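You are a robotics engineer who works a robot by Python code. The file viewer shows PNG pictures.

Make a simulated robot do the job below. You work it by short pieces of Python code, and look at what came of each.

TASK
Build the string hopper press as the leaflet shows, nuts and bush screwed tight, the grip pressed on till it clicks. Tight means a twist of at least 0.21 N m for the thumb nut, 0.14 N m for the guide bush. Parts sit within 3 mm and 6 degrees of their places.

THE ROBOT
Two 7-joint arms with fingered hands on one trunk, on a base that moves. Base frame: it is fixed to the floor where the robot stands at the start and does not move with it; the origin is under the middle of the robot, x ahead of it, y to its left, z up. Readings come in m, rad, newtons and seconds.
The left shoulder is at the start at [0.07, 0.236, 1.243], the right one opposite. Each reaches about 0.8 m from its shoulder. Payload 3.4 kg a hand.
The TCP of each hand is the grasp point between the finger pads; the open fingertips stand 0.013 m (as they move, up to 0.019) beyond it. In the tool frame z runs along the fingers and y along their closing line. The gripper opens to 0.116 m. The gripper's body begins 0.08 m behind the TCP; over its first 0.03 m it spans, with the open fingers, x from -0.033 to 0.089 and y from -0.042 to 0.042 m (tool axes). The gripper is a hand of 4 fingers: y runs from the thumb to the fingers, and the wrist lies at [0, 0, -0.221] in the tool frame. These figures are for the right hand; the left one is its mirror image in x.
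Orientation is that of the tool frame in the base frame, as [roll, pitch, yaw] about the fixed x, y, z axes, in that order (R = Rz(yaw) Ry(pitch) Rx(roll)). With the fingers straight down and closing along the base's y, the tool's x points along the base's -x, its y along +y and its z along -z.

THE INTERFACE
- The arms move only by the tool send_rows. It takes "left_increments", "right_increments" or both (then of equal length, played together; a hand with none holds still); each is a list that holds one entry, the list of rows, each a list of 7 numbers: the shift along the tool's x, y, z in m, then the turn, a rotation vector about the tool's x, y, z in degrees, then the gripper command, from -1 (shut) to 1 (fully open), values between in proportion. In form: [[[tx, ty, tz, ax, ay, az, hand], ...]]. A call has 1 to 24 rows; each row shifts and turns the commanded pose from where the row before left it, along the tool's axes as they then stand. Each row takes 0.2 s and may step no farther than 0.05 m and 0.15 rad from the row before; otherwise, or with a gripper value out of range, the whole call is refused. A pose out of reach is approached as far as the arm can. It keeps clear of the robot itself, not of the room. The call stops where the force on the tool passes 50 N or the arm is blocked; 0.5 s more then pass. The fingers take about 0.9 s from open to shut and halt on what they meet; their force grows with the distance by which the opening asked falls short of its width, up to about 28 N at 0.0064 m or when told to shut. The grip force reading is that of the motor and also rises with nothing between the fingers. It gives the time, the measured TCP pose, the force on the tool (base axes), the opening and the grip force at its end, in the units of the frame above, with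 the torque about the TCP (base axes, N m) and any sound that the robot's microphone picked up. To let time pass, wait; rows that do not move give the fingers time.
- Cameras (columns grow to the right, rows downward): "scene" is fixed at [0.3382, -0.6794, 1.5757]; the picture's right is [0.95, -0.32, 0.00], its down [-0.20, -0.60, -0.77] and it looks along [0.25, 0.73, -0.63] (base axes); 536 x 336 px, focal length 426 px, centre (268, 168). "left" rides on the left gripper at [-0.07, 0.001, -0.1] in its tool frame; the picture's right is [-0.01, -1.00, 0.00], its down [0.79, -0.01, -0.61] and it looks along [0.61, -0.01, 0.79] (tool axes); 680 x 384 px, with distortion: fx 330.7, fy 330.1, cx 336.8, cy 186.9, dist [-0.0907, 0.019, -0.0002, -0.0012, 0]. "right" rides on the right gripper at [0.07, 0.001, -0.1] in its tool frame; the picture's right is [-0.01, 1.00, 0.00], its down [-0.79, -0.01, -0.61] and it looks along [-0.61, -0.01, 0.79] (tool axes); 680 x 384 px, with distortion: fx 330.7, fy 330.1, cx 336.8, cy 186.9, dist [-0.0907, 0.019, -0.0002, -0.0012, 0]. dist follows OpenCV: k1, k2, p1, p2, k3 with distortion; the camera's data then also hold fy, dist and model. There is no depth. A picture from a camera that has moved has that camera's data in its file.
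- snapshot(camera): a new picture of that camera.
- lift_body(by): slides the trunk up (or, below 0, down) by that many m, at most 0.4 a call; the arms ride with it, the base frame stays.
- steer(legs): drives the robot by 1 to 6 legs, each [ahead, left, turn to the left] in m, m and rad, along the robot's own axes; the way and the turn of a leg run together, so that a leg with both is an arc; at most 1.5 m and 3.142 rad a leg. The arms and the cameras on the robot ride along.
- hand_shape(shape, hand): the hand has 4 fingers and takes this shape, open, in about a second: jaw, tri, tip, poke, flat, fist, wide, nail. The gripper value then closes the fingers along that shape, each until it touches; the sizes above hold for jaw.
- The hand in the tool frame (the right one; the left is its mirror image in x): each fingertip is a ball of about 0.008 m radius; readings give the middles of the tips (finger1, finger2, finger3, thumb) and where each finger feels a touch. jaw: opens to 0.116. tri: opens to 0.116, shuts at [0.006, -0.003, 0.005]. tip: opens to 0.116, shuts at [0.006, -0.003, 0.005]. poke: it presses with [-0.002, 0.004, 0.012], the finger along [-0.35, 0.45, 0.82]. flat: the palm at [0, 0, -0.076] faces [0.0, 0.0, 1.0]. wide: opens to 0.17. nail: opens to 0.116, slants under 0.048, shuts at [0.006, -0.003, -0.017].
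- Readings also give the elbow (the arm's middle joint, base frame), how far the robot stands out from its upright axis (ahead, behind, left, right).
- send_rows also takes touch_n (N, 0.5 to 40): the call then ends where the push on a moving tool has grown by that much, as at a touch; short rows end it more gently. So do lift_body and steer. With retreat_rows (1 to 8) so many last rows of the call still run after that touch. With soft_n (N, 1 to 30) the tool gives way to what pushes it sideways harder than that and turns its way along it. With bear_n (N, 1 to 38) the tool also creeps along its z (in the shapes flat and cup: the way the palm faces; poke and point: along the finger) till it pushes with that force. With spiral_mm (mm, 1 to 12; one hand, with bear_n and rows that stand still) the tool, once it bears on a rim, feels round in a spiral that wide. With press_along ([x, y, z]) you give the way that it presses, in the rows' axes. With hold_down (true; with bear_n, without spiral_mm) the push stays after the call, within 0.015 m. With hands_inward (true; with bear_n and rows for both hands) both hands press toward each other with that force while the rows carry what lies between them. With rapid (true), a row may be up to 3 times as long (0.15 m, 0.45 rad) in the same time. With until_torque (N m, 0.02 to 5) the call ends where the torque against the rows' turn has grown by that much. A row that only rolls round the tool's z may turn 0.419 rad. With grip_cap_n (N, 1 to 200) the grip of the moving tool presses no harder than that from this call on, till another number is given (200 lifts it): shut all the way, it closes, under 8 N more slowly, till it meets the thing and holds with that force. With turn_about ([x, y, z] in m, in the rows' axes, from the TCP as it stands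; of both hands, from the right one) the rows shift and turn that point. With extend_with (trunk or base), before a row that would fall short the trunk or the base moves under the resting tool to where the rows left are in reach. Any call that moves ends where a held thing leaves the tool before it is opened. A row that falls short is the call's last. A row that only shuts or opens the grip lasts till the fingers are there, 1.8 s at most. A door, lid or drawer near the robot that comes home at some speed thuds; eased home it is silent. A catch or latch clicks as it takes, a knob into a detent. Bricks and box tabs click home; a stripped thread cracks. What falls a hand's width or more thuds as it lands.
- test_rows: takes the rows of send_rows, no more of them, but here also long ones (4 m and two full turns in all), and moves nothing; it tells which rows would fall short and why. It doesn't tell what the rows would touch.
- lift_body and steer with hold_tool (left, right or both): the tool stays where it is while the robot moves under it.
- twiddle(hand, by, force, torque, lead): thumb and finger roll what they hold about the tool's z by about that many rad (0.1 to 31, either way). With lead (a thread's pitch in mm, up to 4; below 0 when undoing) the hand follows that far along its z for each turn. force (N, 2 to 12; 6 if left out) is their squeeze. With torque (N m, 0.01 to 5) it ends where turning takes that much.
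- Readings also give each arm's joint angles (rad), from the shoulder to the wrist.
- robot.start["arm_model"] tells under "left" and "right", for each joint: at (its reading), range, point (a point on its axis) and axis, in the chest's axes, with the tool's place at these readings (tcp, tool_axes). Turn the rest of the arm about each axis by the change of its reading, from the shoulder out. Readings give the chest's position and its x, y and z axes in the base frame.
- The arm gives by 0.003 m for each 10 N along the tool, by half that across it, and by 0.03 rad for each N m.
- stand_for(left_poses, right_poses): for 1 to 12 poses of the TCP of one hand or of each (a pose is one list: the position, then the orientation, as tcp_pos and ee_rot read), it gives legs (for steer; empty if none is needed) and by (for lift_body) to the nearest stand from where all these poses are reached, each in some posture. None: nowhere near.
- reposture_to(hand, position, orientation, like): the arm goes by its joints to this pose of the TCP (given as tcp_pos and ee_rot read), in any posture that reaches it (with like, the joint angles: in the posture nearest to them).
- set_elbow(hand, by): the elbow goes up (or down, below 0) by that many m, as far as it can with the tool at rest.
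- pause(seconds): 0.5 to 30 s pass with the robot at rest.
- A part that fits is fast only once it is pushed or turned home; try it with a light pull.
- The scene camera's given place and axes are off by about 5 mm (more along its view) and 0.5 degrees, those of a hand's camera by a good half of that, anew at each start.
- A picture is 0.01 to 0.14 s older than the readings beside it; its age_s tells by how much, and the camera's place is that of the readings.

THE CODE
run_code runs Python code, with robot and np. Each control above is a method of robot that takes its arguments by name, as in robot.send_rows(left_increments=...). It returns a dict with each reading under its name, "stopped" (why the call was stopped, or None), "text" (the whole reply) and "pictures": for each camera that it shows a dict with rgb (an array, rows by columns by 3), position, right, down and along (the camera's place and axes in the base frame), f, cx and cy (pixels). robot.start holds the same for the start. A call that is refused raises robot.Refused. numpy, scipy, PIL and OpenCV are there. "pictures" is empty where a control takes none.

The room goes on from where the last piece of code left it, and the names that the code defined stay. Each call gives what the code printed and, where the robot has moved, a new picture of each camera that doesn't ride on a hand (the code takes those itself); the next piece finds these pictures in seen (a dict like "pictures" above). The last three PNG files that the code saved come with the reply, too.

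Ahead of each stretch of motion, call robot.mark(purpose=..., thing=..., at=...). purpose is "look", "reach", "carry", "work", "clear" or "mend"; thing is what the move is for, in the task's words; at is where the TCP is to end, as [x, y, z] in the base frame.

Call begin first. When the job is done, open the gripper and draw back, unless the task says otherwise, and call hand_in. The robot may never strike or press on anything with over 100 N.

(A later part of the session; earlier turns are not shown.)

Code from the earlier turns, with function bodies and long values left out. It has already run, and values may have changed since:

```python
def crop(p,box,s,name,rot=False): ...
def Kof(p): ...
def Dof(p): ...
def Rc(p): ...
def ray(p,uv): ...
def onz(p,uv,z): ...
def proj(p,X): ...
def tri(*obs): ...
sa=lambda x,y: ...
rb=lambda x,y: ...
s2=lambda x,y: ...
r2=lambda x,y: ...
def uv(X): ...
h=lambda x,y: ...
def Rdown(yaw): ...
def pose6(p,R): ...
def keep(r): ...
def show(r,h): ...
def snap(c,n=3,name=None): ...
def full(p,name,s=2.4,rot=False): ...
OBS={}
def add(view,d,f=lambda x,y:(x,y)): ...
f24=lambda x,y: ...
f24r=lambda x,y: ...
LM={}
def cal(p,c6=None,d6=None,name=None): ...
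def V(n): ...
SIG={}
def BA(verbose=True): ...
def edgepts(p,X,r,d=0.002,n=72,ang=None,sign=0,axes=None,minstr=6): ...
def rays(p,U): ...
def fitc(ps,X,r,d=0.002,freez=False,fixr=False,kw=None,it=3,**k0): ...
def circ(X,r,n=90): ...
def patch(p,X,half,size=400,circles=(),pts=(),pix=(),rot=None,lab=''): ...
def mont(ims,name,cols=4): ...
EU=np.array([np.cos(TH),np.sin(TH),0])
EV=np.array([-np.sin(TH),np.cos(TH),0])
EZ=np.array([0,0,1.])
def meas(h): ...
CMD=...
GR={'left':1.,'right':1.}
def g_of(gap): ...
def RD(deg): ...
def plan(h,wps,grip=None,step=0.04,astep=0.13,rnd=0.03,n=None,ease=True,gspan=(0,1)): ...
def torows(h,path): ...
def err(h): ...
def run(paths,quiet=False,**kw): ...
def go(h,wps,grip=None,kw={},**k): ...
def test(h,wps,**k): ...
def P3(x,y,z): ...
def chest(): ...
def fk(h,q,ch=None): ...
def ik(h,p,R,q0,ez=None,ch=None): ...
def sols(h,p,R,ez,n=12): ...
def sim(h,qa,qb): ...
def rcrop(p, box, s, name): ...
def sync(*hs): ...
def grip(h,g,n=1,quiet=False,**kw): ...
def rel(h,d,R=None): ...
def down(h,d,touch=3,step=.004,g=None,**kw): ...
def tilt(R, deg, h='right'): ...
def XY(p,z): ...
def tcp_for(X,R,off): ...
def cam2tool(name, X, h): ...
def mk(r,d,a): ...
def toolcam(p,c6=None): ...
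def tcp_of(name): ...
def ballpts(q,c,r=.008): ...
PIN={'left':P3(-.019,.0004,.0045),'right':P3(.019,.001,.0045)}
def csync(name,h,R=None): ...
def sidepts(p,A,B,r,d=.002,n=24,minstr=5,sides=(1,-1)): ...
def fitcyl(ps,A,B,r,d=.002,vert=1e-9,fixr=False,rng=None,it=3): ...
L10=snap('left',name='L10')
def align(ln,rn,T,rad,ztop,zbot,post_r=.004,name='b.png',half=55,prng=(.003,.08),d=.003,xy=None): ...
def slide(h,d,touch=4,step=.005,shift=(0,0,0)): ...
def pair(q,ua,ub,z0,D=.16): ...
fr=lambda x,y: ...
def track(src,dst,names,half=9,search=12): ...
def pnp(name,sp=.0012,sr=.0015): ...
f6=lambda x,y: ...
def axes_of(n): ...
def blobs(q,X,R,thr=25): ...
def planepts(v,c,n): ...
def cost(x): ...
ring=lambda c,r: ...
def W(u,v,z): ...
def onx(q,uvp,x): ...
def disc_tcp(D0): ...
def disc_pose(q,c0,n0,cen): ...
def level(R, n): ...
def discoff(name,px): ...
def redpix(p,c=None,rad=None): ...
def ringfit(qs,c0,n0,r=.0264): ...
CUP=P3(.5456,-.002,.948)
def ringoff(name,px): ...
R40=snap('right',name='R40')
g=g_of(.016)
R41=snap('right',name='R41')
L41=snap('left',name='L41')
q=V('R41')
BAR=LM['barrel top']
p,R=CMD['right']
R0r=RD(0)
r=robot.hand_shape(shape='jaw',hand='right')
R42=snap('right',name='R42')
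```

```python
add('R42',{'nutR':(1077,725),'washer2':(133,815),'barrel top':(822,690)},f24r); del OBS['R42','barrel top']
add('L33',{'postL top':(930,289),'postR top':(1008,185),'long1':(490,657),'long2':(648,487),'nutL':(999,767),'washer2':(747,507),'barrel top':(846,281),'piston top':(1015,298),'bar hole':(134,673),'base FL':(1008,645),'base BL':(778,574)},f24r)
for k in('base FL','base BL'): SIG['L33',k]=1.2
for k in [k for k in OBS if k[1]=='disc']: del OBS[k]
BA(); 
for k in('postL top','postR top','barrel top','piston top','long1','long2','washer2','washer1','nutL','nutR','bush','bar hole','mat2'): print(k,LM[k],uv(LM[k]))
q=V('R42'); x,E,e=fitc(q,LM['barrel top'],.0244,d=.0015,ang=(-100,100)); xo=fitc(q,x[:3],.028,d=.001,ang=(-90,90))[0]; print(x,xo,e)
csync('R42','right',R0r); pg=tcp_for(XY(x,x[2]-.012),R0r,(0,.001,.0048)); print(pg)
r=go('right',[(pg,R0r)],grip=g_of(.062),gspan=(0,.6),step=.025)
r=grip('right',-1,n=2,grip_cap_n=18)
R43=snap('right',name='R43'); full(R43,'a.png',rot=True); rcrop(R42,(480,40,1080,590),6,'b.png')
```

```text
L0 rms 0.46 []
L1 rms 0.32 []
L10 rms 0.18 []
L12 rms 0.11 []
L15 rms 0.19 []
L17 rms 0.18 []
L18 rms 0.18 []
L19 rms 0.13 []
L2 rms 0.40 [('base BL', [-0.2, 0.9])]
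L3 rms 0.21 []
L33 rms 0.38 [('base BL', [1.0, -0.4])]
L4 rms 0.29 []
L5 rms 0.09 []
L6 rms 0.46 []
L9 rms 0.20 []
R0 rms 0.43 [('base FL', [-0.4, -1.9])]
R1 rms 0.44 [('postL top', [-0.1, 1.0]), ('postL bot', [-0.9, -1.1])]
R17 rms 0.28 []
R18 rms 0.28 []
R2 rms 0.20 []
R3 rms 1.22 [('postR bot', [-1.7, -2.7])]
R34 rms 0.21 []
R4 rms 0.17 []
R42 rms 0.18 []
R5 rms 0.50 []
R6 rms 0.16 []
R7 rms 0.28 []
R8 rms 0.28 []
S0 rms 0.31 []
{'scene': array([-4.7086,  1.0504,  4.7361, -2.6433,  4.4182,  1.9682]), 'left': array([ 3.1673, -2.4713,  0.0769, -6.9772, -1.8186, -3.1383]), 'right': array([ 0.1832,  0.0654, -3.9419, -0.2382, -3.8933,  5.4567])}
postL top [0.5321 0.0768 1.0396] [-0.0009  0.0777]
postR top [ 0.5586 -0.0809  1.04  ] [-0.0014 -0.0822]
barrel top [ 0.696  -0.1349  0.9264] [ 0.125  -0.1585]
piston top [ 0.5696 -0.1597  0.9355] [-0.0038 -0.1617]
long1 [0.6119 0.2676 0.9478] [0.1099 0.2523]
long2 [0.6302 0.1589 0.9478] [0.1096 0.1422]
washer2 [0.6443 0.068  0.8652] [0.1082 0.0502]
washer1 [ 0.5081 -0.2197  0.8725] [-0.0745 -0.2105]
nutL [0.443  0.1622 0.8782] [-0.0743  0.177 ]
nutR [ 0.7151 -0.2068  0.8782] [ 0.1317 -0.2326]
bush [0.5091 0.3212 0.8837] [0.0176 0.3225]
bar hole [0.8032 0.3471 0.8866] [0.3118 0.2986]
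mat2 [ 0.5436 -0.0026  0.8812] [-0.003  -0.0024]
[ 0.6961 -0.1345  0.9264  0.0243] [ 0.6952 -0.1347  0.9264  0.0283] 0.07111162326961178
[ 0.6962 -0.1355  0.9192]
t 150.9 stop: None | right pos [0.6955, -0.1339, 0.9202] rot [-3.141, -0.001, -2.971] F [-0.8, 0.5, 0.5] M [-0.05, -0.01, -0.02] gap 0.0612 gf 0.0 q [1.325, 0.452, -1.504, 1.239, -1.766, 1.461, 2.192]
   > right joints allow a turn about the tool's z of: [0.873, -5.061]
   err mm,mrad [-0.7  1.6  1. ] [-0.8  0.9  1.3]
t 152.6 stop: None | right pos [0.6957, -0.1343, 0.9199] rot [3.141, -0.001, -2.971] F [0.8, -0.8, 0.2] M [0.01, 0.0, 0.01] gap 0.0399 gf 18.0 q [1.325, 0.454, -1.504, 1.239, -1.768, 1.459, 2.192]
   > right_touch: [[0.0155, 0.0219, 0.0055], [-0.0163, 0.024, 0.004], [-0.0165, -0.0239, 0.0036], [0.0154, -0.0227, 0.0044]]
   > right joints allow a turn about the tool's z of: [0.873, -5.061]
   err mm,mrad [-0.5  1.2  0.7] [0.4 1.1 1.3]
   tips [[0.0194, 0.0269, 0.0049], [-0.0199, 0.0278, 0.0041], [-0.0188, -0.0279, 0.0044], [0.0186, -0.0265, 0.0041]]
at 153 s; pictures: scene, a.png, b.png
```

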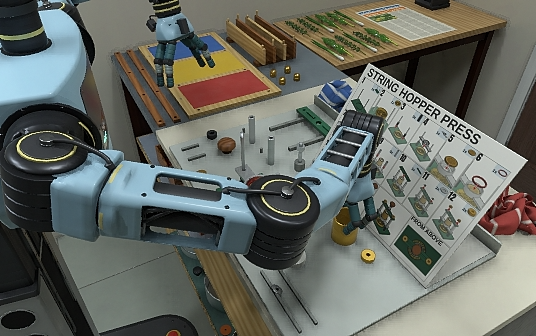

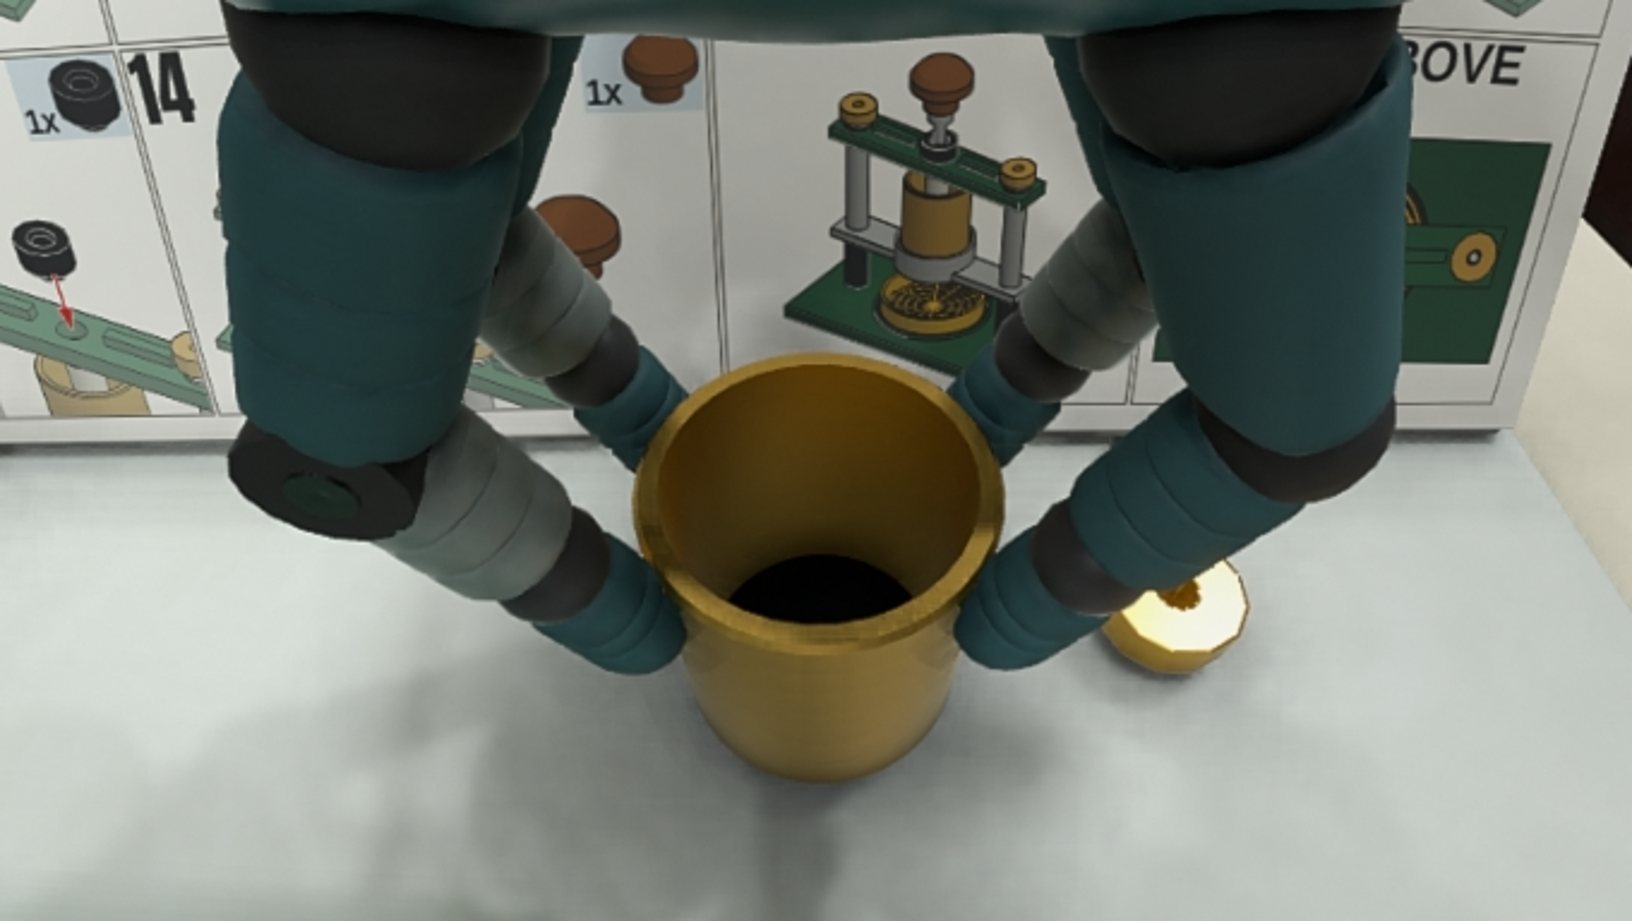

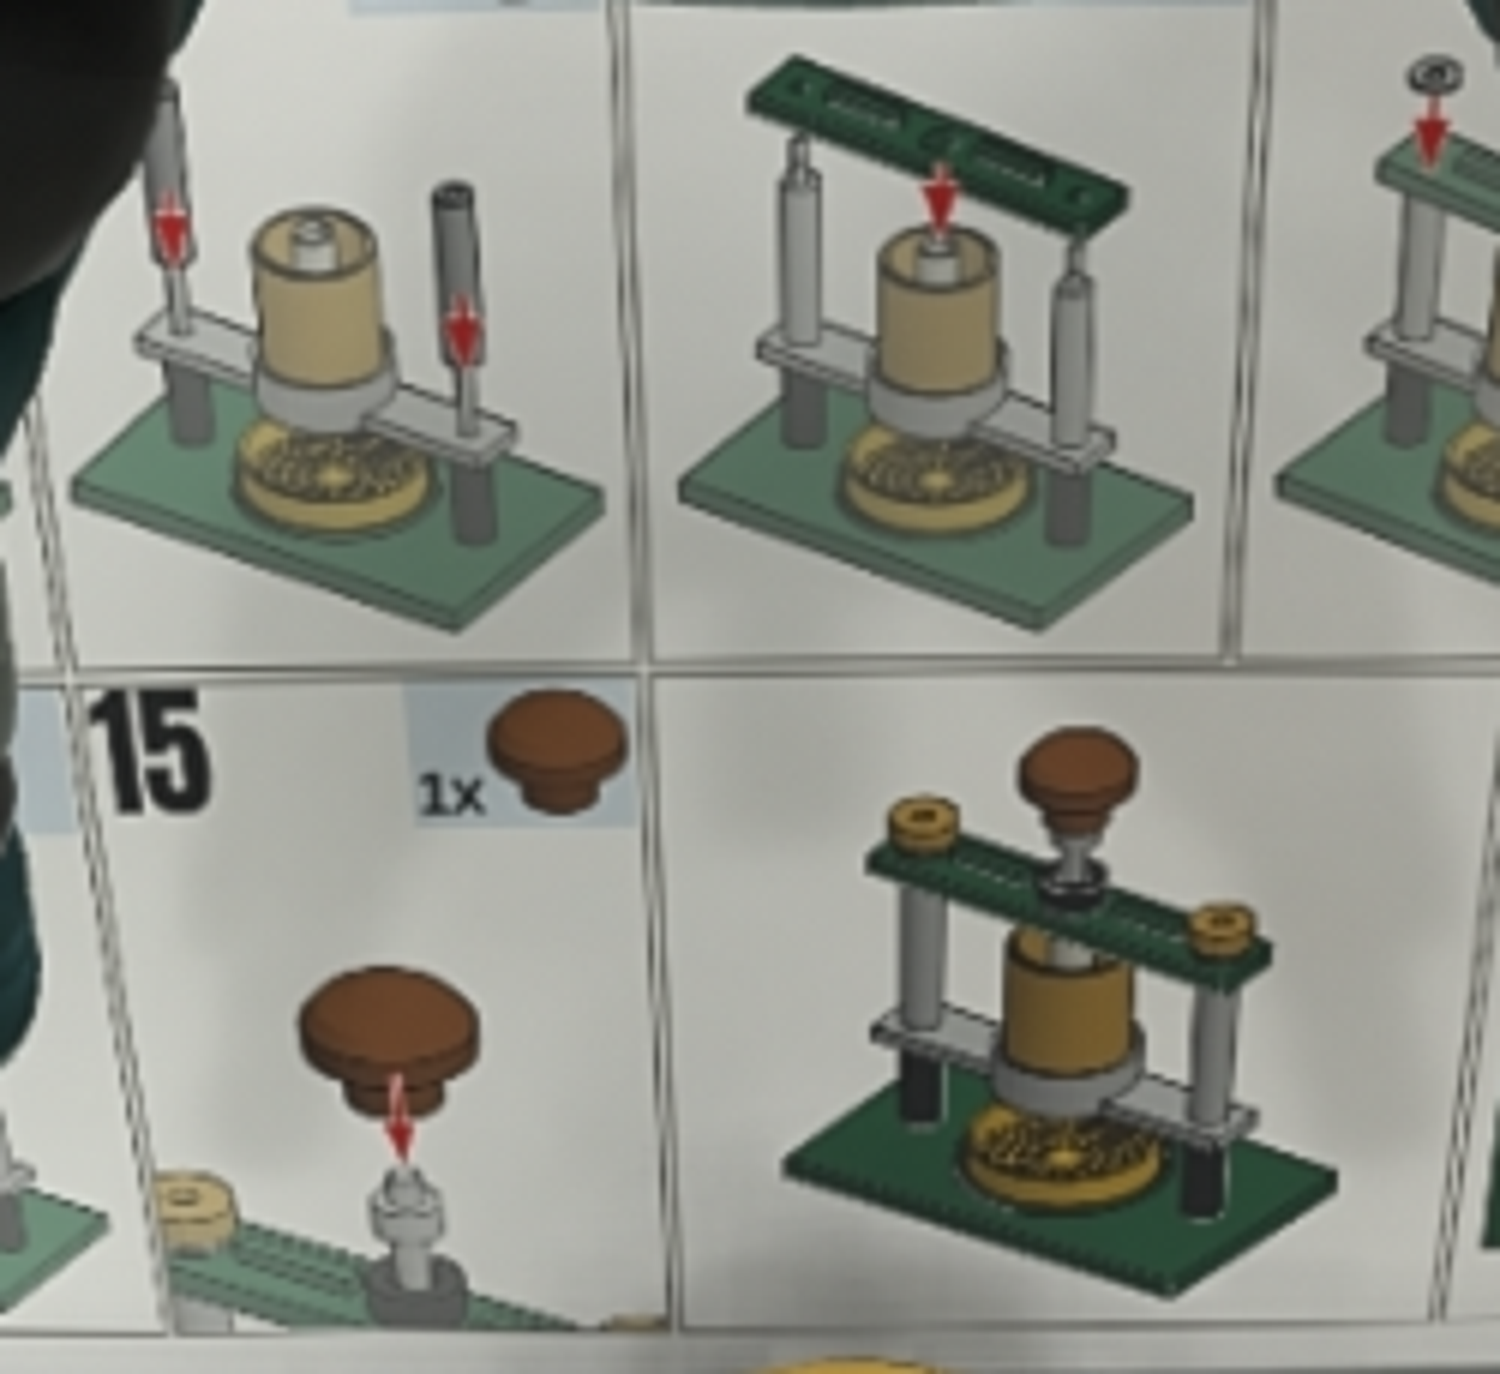

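```python
q=V('R43'); x,E,e=fitc(q,LM['barrel top'],.0243,d=.002,ang=(-100,100),freez=True,fixr=True); print(x,e,tcp_of('R43')[0])
held=cam2tool('R43',x[:3],'right'); print(held)
CUP=P3(.5457,-.0024,.949)
ph=tcp_for(CUP+EZ*(.022+.063),R0r,held); print(ph)
p=CMD['right'][0]
robot.mark(purpose='carry',thing='barrel',at=list(XY(ph,.999)))
r=go('right',[(XY(p-EU*.005,1.02),R0r),(W(.085,-.09,1.12),R0r),(XY(ph,1.115),R0r),(ph,R0r)],step=.04,rnd=.025)
R44=snap('right',name='R44'); full(R44,'a.png',rot=True); L44=snap('left',name='L44'); rcrop(L44,(780,130,1130,470),8,'b.png')
```

```text
[ 0.6958 -0.1328  0.9268  0.0243] 0.09684619035294856 [ 0.6965 -0.1337  0.9196]
[ 0.0005  0.0009 -0.0073]
[ 0.5464 -0.0032  1.0267]
t 155.8 stop: None | right pos [0.5454, -0.0035, 1.0292] rot [3.141, -0.002, -2.972] F [0.4, 0.6, -3.0] M [0.0, 0.0, -0.02] gap 0.0399 gf 18.4 q [1.59, 0.349, -1.571, 1.796, -1.552, 1.573, 2.848]
   > right_touch: [[0.0162, 0.0228, 0.0048], [-0.0159, 0.0246, 0.004], [-0.0162, -0.0246, 0.0044], [0.0162, -0.0227, 0.0039]]
   > right joints allow a turn about the tool's z of: [0.175, -5.76]
   err mm,mrad [-1.  -0.3  2.5] [0.2 2.1 0.3]
at 156 s; pictures: scene, a.png, b.png
```

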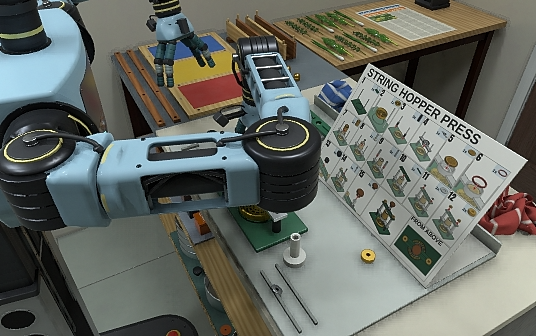

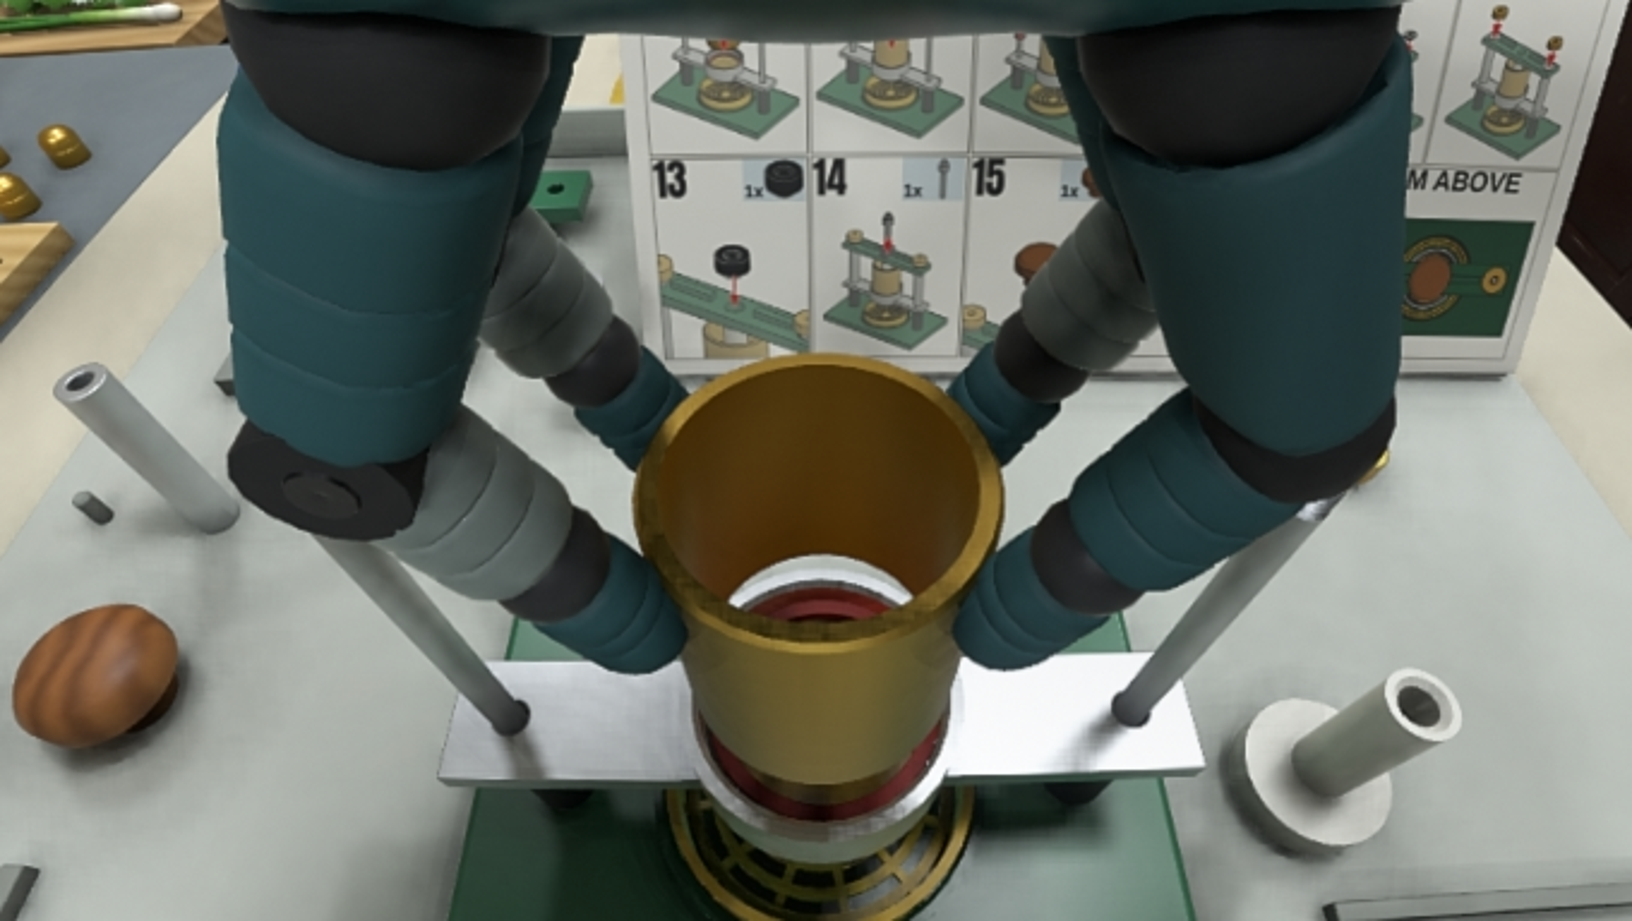

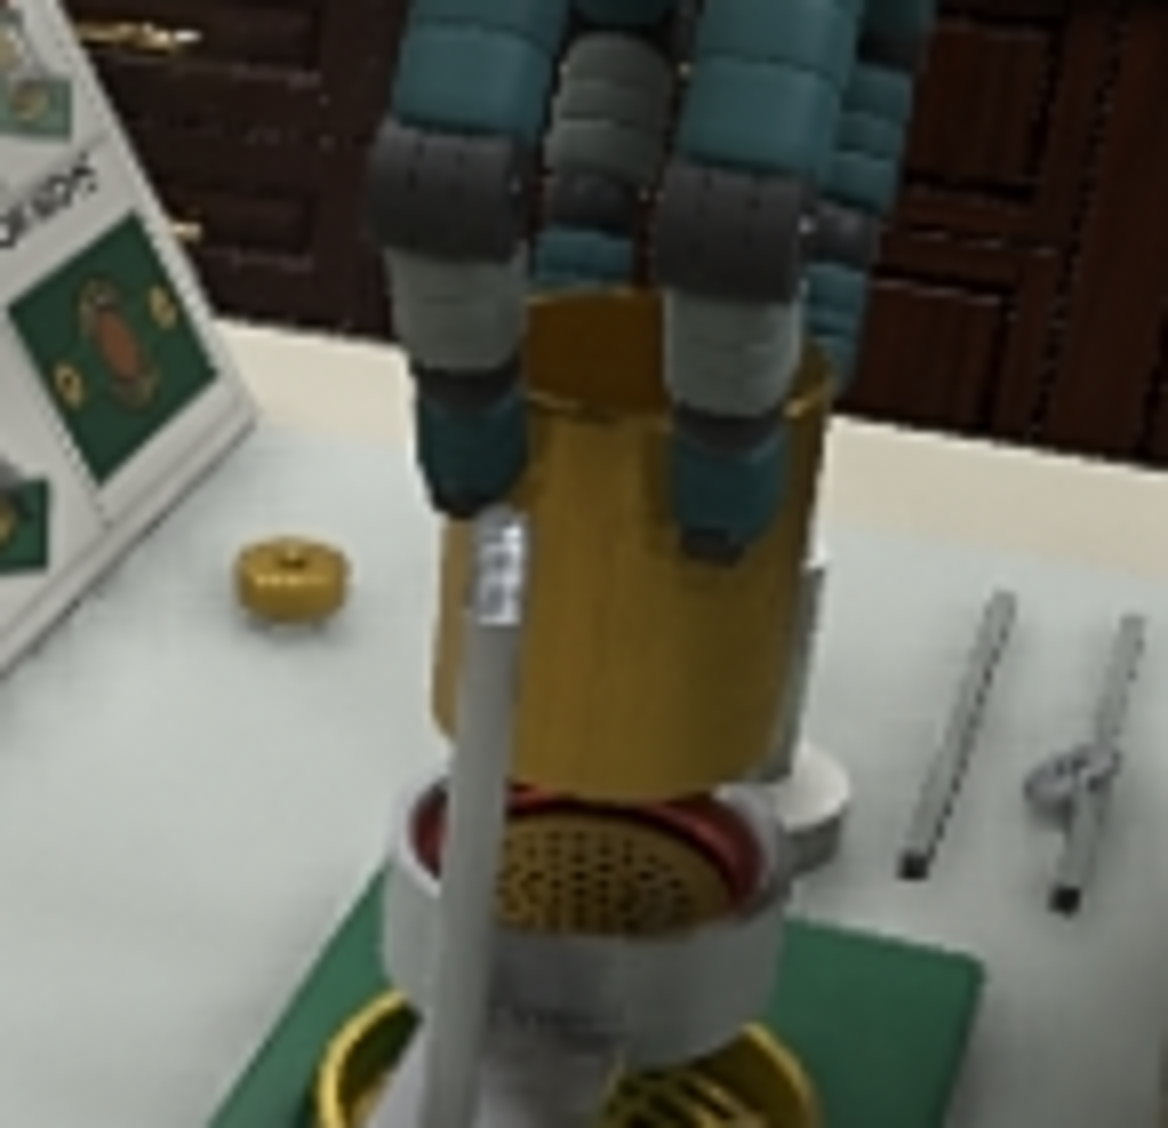

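```python
LKS=['postL top','long1','long2','nutL','washer2','bar hole','base FL','base BL']
def reL(name): 
    t=track('L33',name,LKS); return len(t),pnp(name)
print(reL('L44')); print(track('R1','R44',['piston top','long2']),pnp('R44'))
q=V('R44'); tp,Rt=tcp_of('R44'); HL,HR=pair(q,f24r(511,717),f24r(1131,710),.933); print('holes',HL,HR,(HL+HR)/2)
top=fitc(q,tp+Rt@held,.0243,d=.002,ang=(-100,100),freez=True,fixr=True)[0]; bot=fitc(q,top[:3]-EZ*.063,.0283,d=.002,ang=(130,250),fixr=True)[0]; print('top',top,'bot',bot)
rim=fitc(q,XY(CUP,HL[2]+.0165),.0339,d=.002,ang=(100,280),fixr=True)[0]; print('rim',rim)
ql=V('L44')
def lat(q,X,r,z0,z1,d=.003,sides=(1,-1)):
    """sideways place of an upright cylinder as this view sees it: returns shift along the view's level normal, and the radius"""
    A,B=XY(X,z0),XY(X,z1); E=sidepts(q,A,B,r,d,sides=sides); D=rays(q,E[:,:2]); N=np.cross(B-A,D); N/=np.linalg.norm(N,axis=1)[:,None]
    s=N@(q['position']-A); a,b=np.median(s[E[:,2]==1]),np.median(s[E[:,2]==-1]); nn=np.cross(EZ*np.sign(z1-z0),A-q['position']); nn/=np.linalg.norm(nn)
    return ((a+b)/2*1000).round(2),((a-b)/2*1000).round(2),nn.round(2)
print('left view: barrel',lat(ql,CUP,.028,.978,1.0),'cup',lat(ql,CUP,.0339,.927,.945))
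mont([patch(q,CUP+EZ*.03,110,800,circles=[top,bot,rim],rot=True),patch(ql,CUP+EZ*.02,50,800,circles=[bot,rim],rot=True)],'a.png',2)
```

```text
(7, (array([ 0.6, -0.3, -0.4,  0.7,  0.2,  0.1]), np.float64(0.9199999999999999)))
{'piston top': 0.89} (array([-1.1, -0.3, -0.2, -0. ,  0.3, -0.2]), np.float64(0.04000000000000001))
holes [0.5307 0.0755 0.9339] [ 0.5575 -0.0823  0.9339] [ 0.5441 -0.0034  0.9339]
top [ 0.5443 -0.003   1.035   0.0243] bot [ 0.5447 -0.0033  0.972   0.0283]
rim [ 0.5458 -0.0006  0.9504  0.0339]
left view: barrel (np.float64(-0.87), np.float64(29.38), array([ 0.94,  0.35, -0.  ])) cup (np.float64(0.12), np.float64(34.06), array([ 0.94,  0.35, -0.  ]))
at 156 s; pictures: a.png
```

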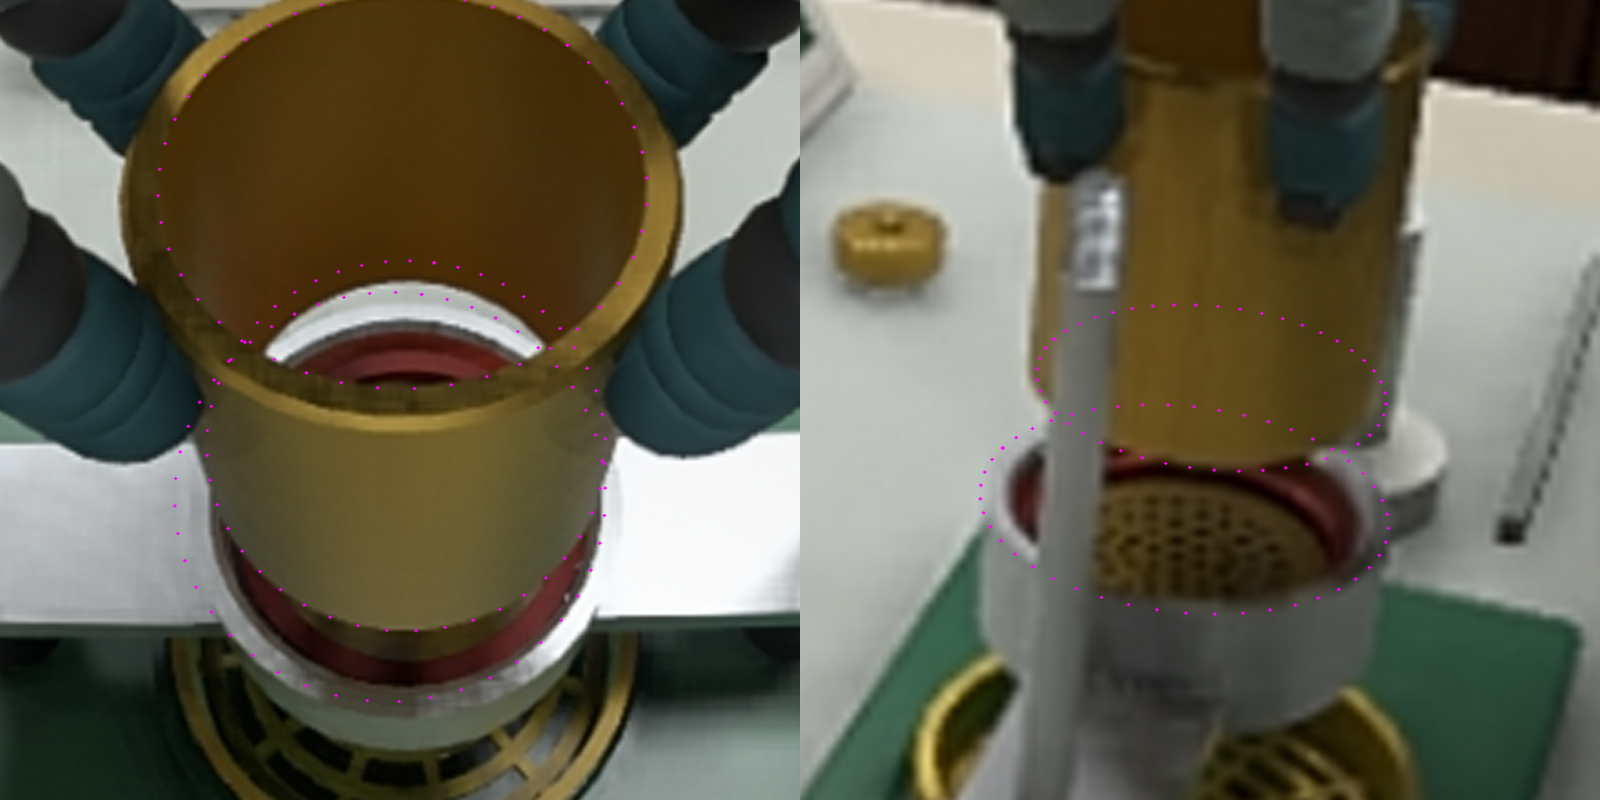

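```python
r=go('right',[rel('right',(-.0004,0,-.016))],step=.012)
r=slide('right',.022,touch=5,step=.003)
R45=snap('right',name='R45'); full(R45,'a.png',rot=True); L45=snap('left',name='L45'); rcrop(L45,(780,130,1130,470),8,'b.png'); print(tcp_of('R45')[0])
```

```text
t 157.1 stop: None | right pos [0.5457, -0.0027, 1.0114] rot [3.141, -0.002, -2.972] F [-0.1, -0.2, -2.8] M [0.0, 0.0, -0.02] gap 0.0399 gf 17.8 q [1.562, 0.347, -1.595, 1.792, -1.585, 1.546, 2.847]
   > right_touch: [[0.0158, 0.0231, 0.0052], [-0.0158, 0.0237, 0.0033], [-0.0162, -0.0242, 0.0043], [0.0174, -0.0238, 0.0041]]
   > right joints allow a turn about the tool's z of: [0.175, -5.76]
   err mm,mrad [-0.3  0.5  0.7] [0.2 2.1 0.3]
t 159.1 stop: stopped in row 8 (right hand): the force on the tool changed by as much as was asked; the commanded pose now lies on the row's line, as far along as the tool got | right pos [0.5454, -0.0025, 0.9977] rot [3.14, -0.001, -2.972] F [-0.5, -0.6, -0.8] M [0.04, -0.06, 0.0] gap 0.04 gf 17.6 q [1.543, 0.346, -1.614, 1.791, -1.609, 1.525, 2.848]
   > right_touch: [[0.0158, 0.0231, 0.0039], [-0.0159, 0.0222, 0.0039], [-0.0158, -0.0236, 0.0048], [0.0156, -0.0229, 0.0041]]
   > right joints allow a turn about the tool's z of: [0.175, -5.76]
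   > stopped in row 8 (right hand): the force on the tool changed by as much as was asked; the commanded pose now lies on the row's line, as far along as the tool got
   err mm,mrad [-0.6  0.7  9. ] [1.4 1.3 0.3]
[ 0.5467 -0.0029  0.9985]
at 159 s; pictures: scene, a.png, b.png
```

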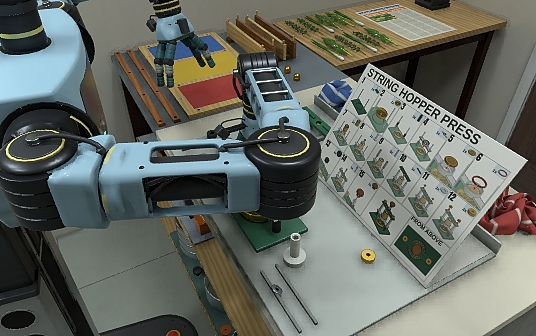

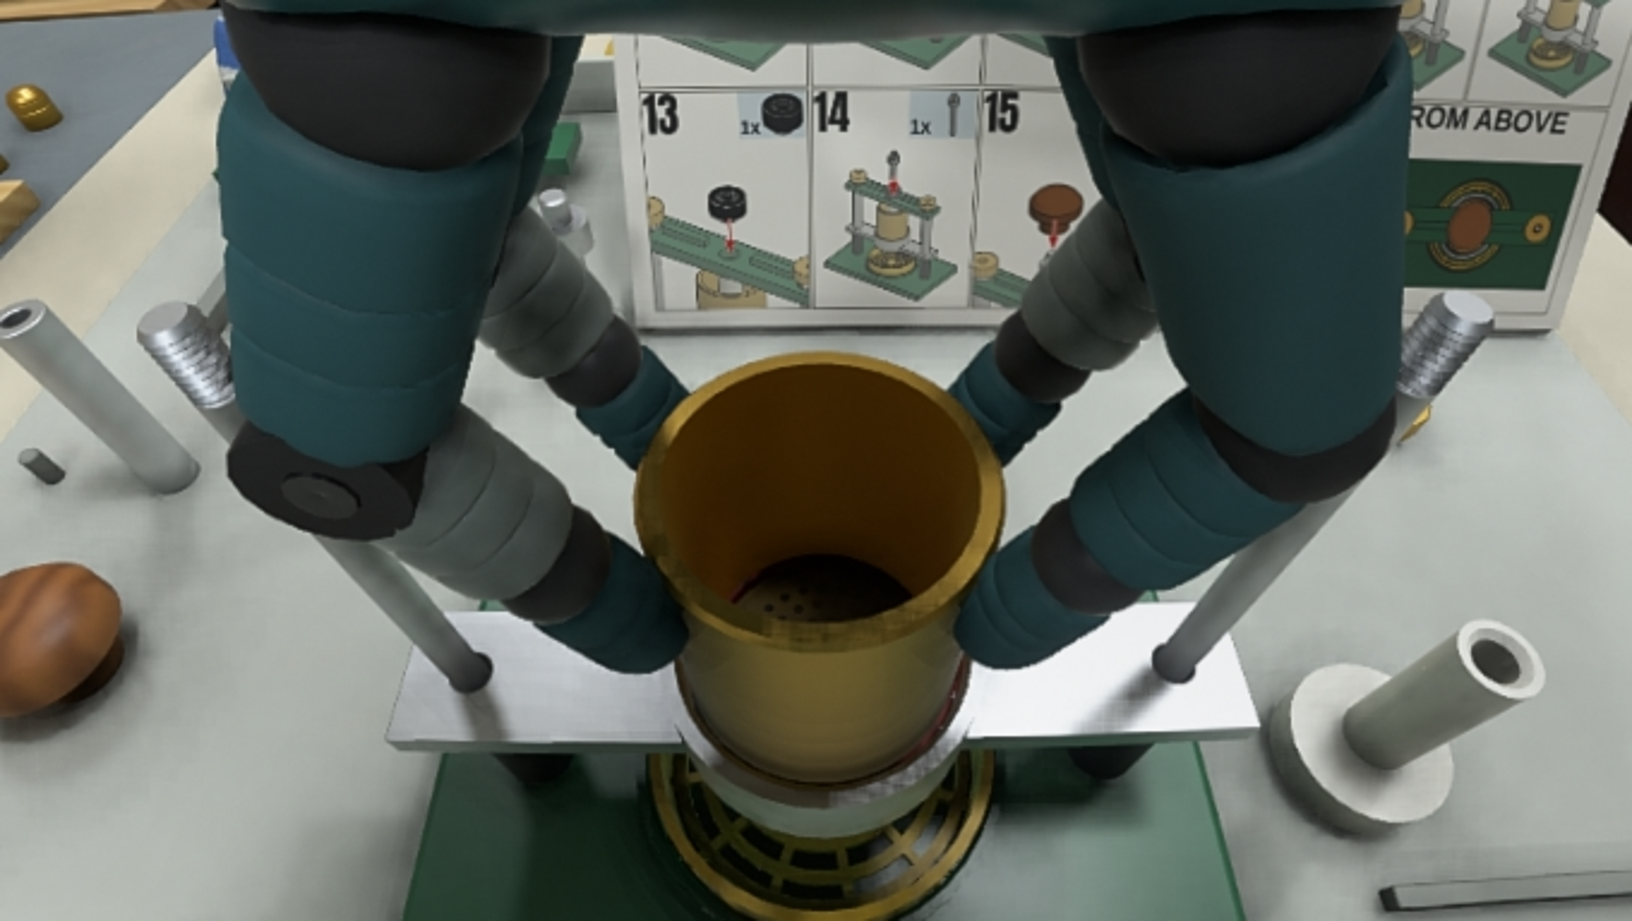

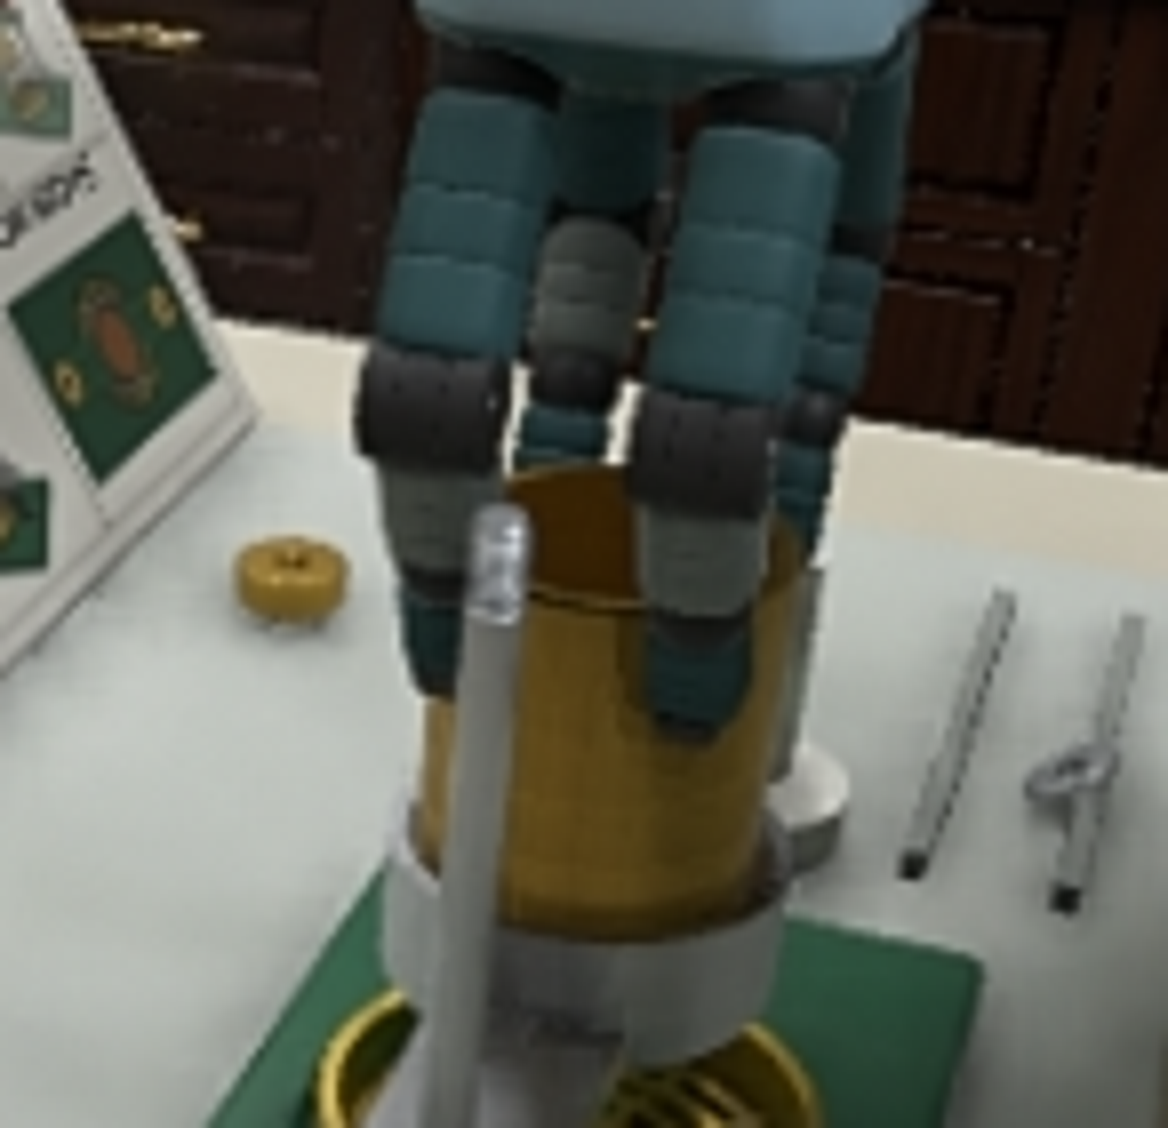

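```python
p,R=CMD['right']; CMD['right']=(p,R0r)
robot.mark(purpose='clear',thing='barrel',at=list(XY(p,1.075)))
r=grip('right',g_of(.06),quiet=True)
PIS=LM['piston top']; ph=tcp_for(PIS+EZ*.045,R0r,PIN['right'])
robot.mark(purpose='reach',thing='piston',at=list(ph-EZ*.05))
r=go('right',[(XY(p,1.085),R0r),(XY(ph-EV*.008,1.085),R0r),(ph,R0r)],grip=g_of(.036),gspan=(.2,.6),step=.04,rnd=.022)
R46=snap('right',name='R46'); full(R46,'a.png',rot=True); L46=snap('left',name='L46'); rcrop(L46,(780,130,1130,470),8,'b.png')
```

```text
t 162.8 stop: None | right pos [0.5896, -0.1579, 0.9849] rot [3.141, -0.002, -2.972] F [-0.5, 0.0, 0.2] M [0.01, 0.0, -0.04] gap 0.0348 gf 0.0 q [1.47, 0.805, -1.569, 1.887, -1.658, 1.527, 2.487]
   > right joints allow a turn about the tool's z of: [0.524, -5.411]
   err mm,mrad [ 1.1 -0.4 -0.1] [0.2 2.1 0.3]
at 163 s; pictures: scene, a.png, b.png
```

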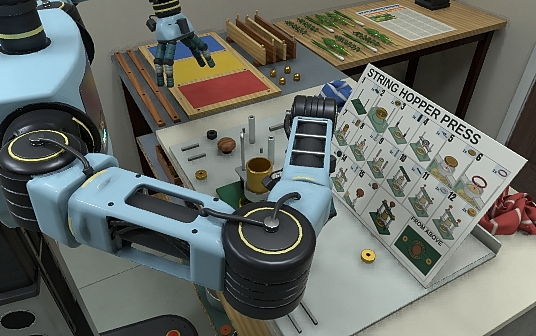

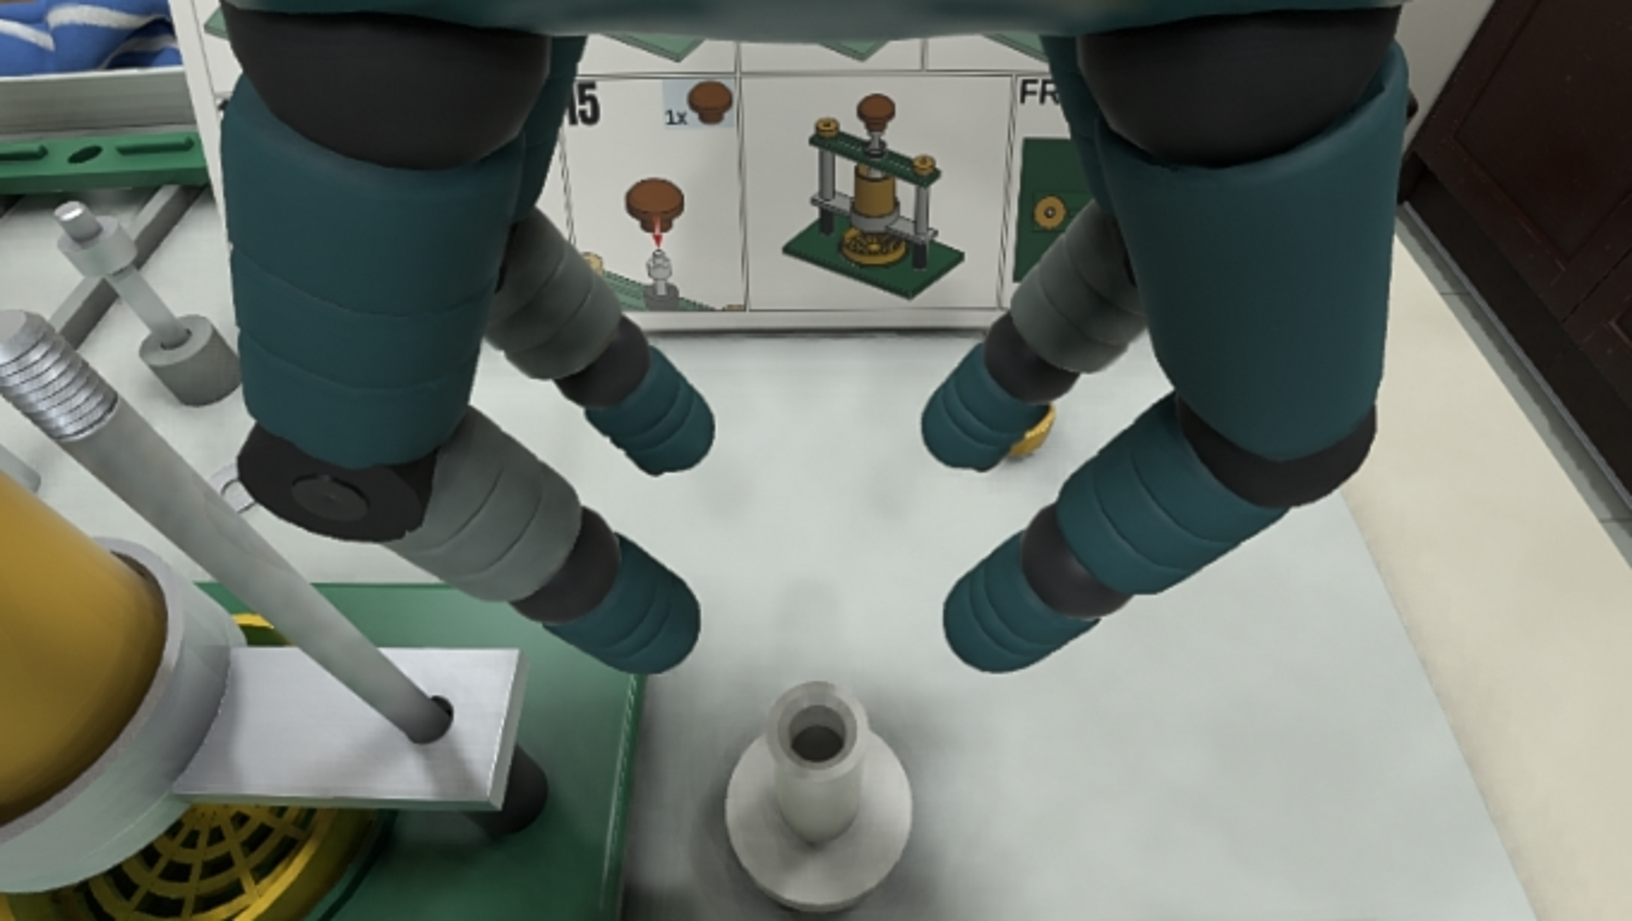

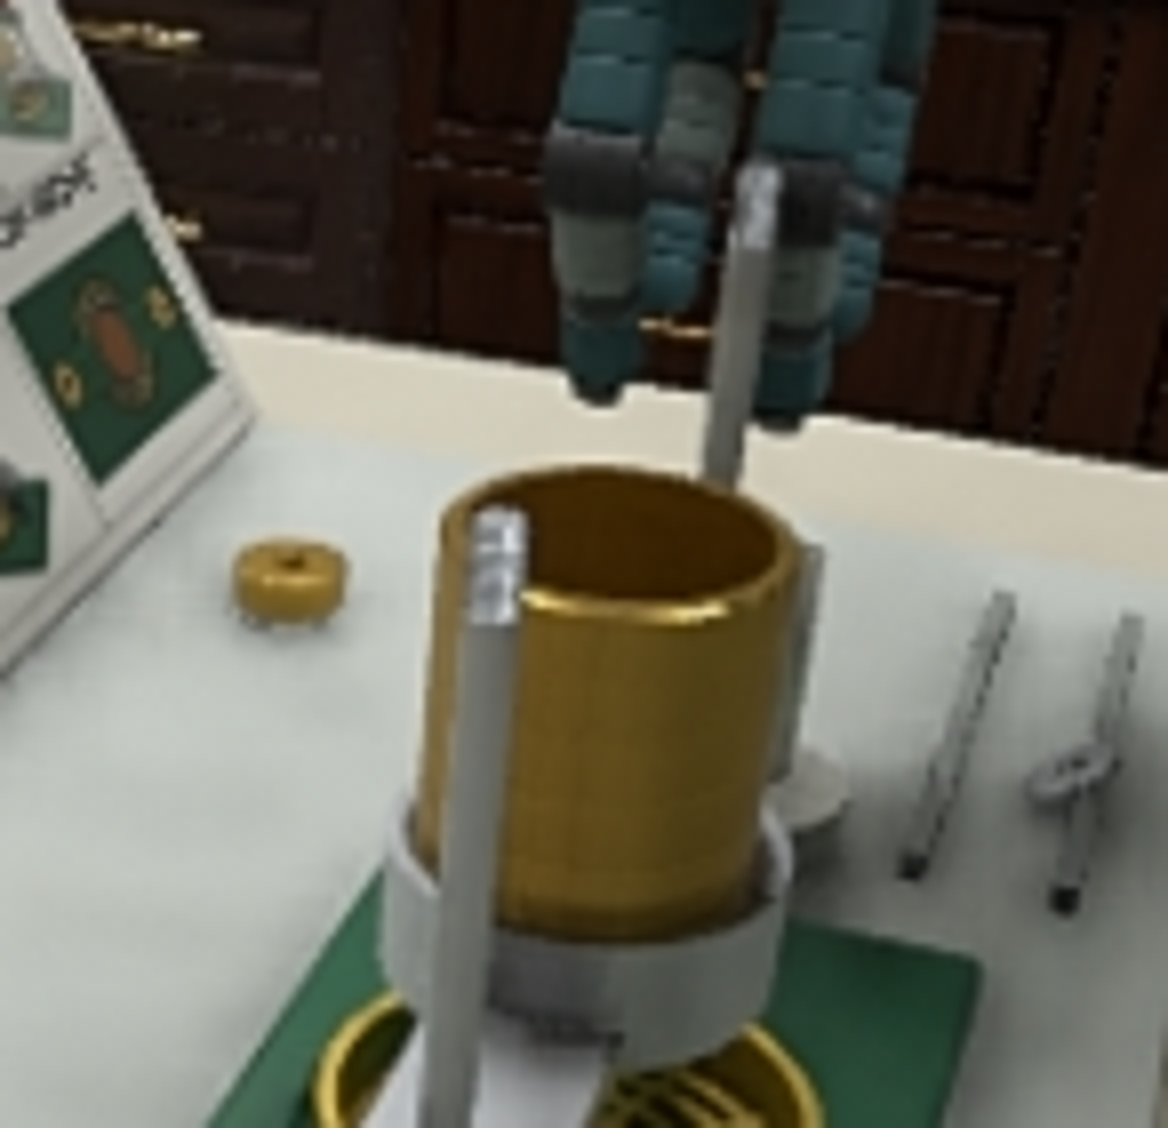

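```python
def onz_tool(p,px,z):
    o,d=ray(toolcam(p),px); return o+d*(z-o[2])/d[2]
print('pinch R',onz_tool(R46,f24r(822,620),.0045),'pinch L',onz_tool(L10,f24r(840,614),.0045))
q=V('R46'); x,E,e=fitc(q,PIS,.0105,d=.002,ang=(-80,80)); hd=fitc(q,XY(PIS,.879),.0235,d=.002,ang=(60,300))[0]; print(x,hd,onz(q,f24r(817,731),PIS[2]))
X=onz(q,f24r(817,731),PIS[2])
PIN['right']=P3(.019,onz_tool(R46,f24r(822,620),.0045)[1],.0045)
csync('R46','right',R0r); pg=tcp_for(X-EZ*.005,R0r,PIN['right']); print(pg,CMD['right'][0])
r=go('right',[(XY(pg,.96),R0r),(pg,R0r)],step=.022,rnd=.008)
R47=snap('right',name='R47'); full(R47,'a.png',rot=True)
```

```text
pinch R [0.0181 0.0008 0.0045] pinch L [-0.0182  0.0005  0.0045]
[ 0.5692 -0.1589  0.9355  0.0101] [ 0.5694 -0.1591  0.879   0.0236] [ 0.5691 -0.1589  0.9355]
[ 0.588  -0.1564  0.935 ] [ 0.589  -0.1571  0.9843]
t 164.2 stop: None | right pos [0.5886, -0.1566, 0.9375] rot [3.141, -0.001, -2.972] F [-0.1, -0.1, 0.2] M [-0.01, -0.03, 0.01] gap 0.0348 gf 0.1 q [1.393, 0.785, -1.634, 1.85, -1.745, 1.426, 2.485]
   > right joints allow a turn about the tool's z of: [0.524, -5.411]
   err mm,mrad [ 0.6 -0.2  2.5] [0.4 1.1 0.3]
at 164 s; pictures: scene, a.png
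```

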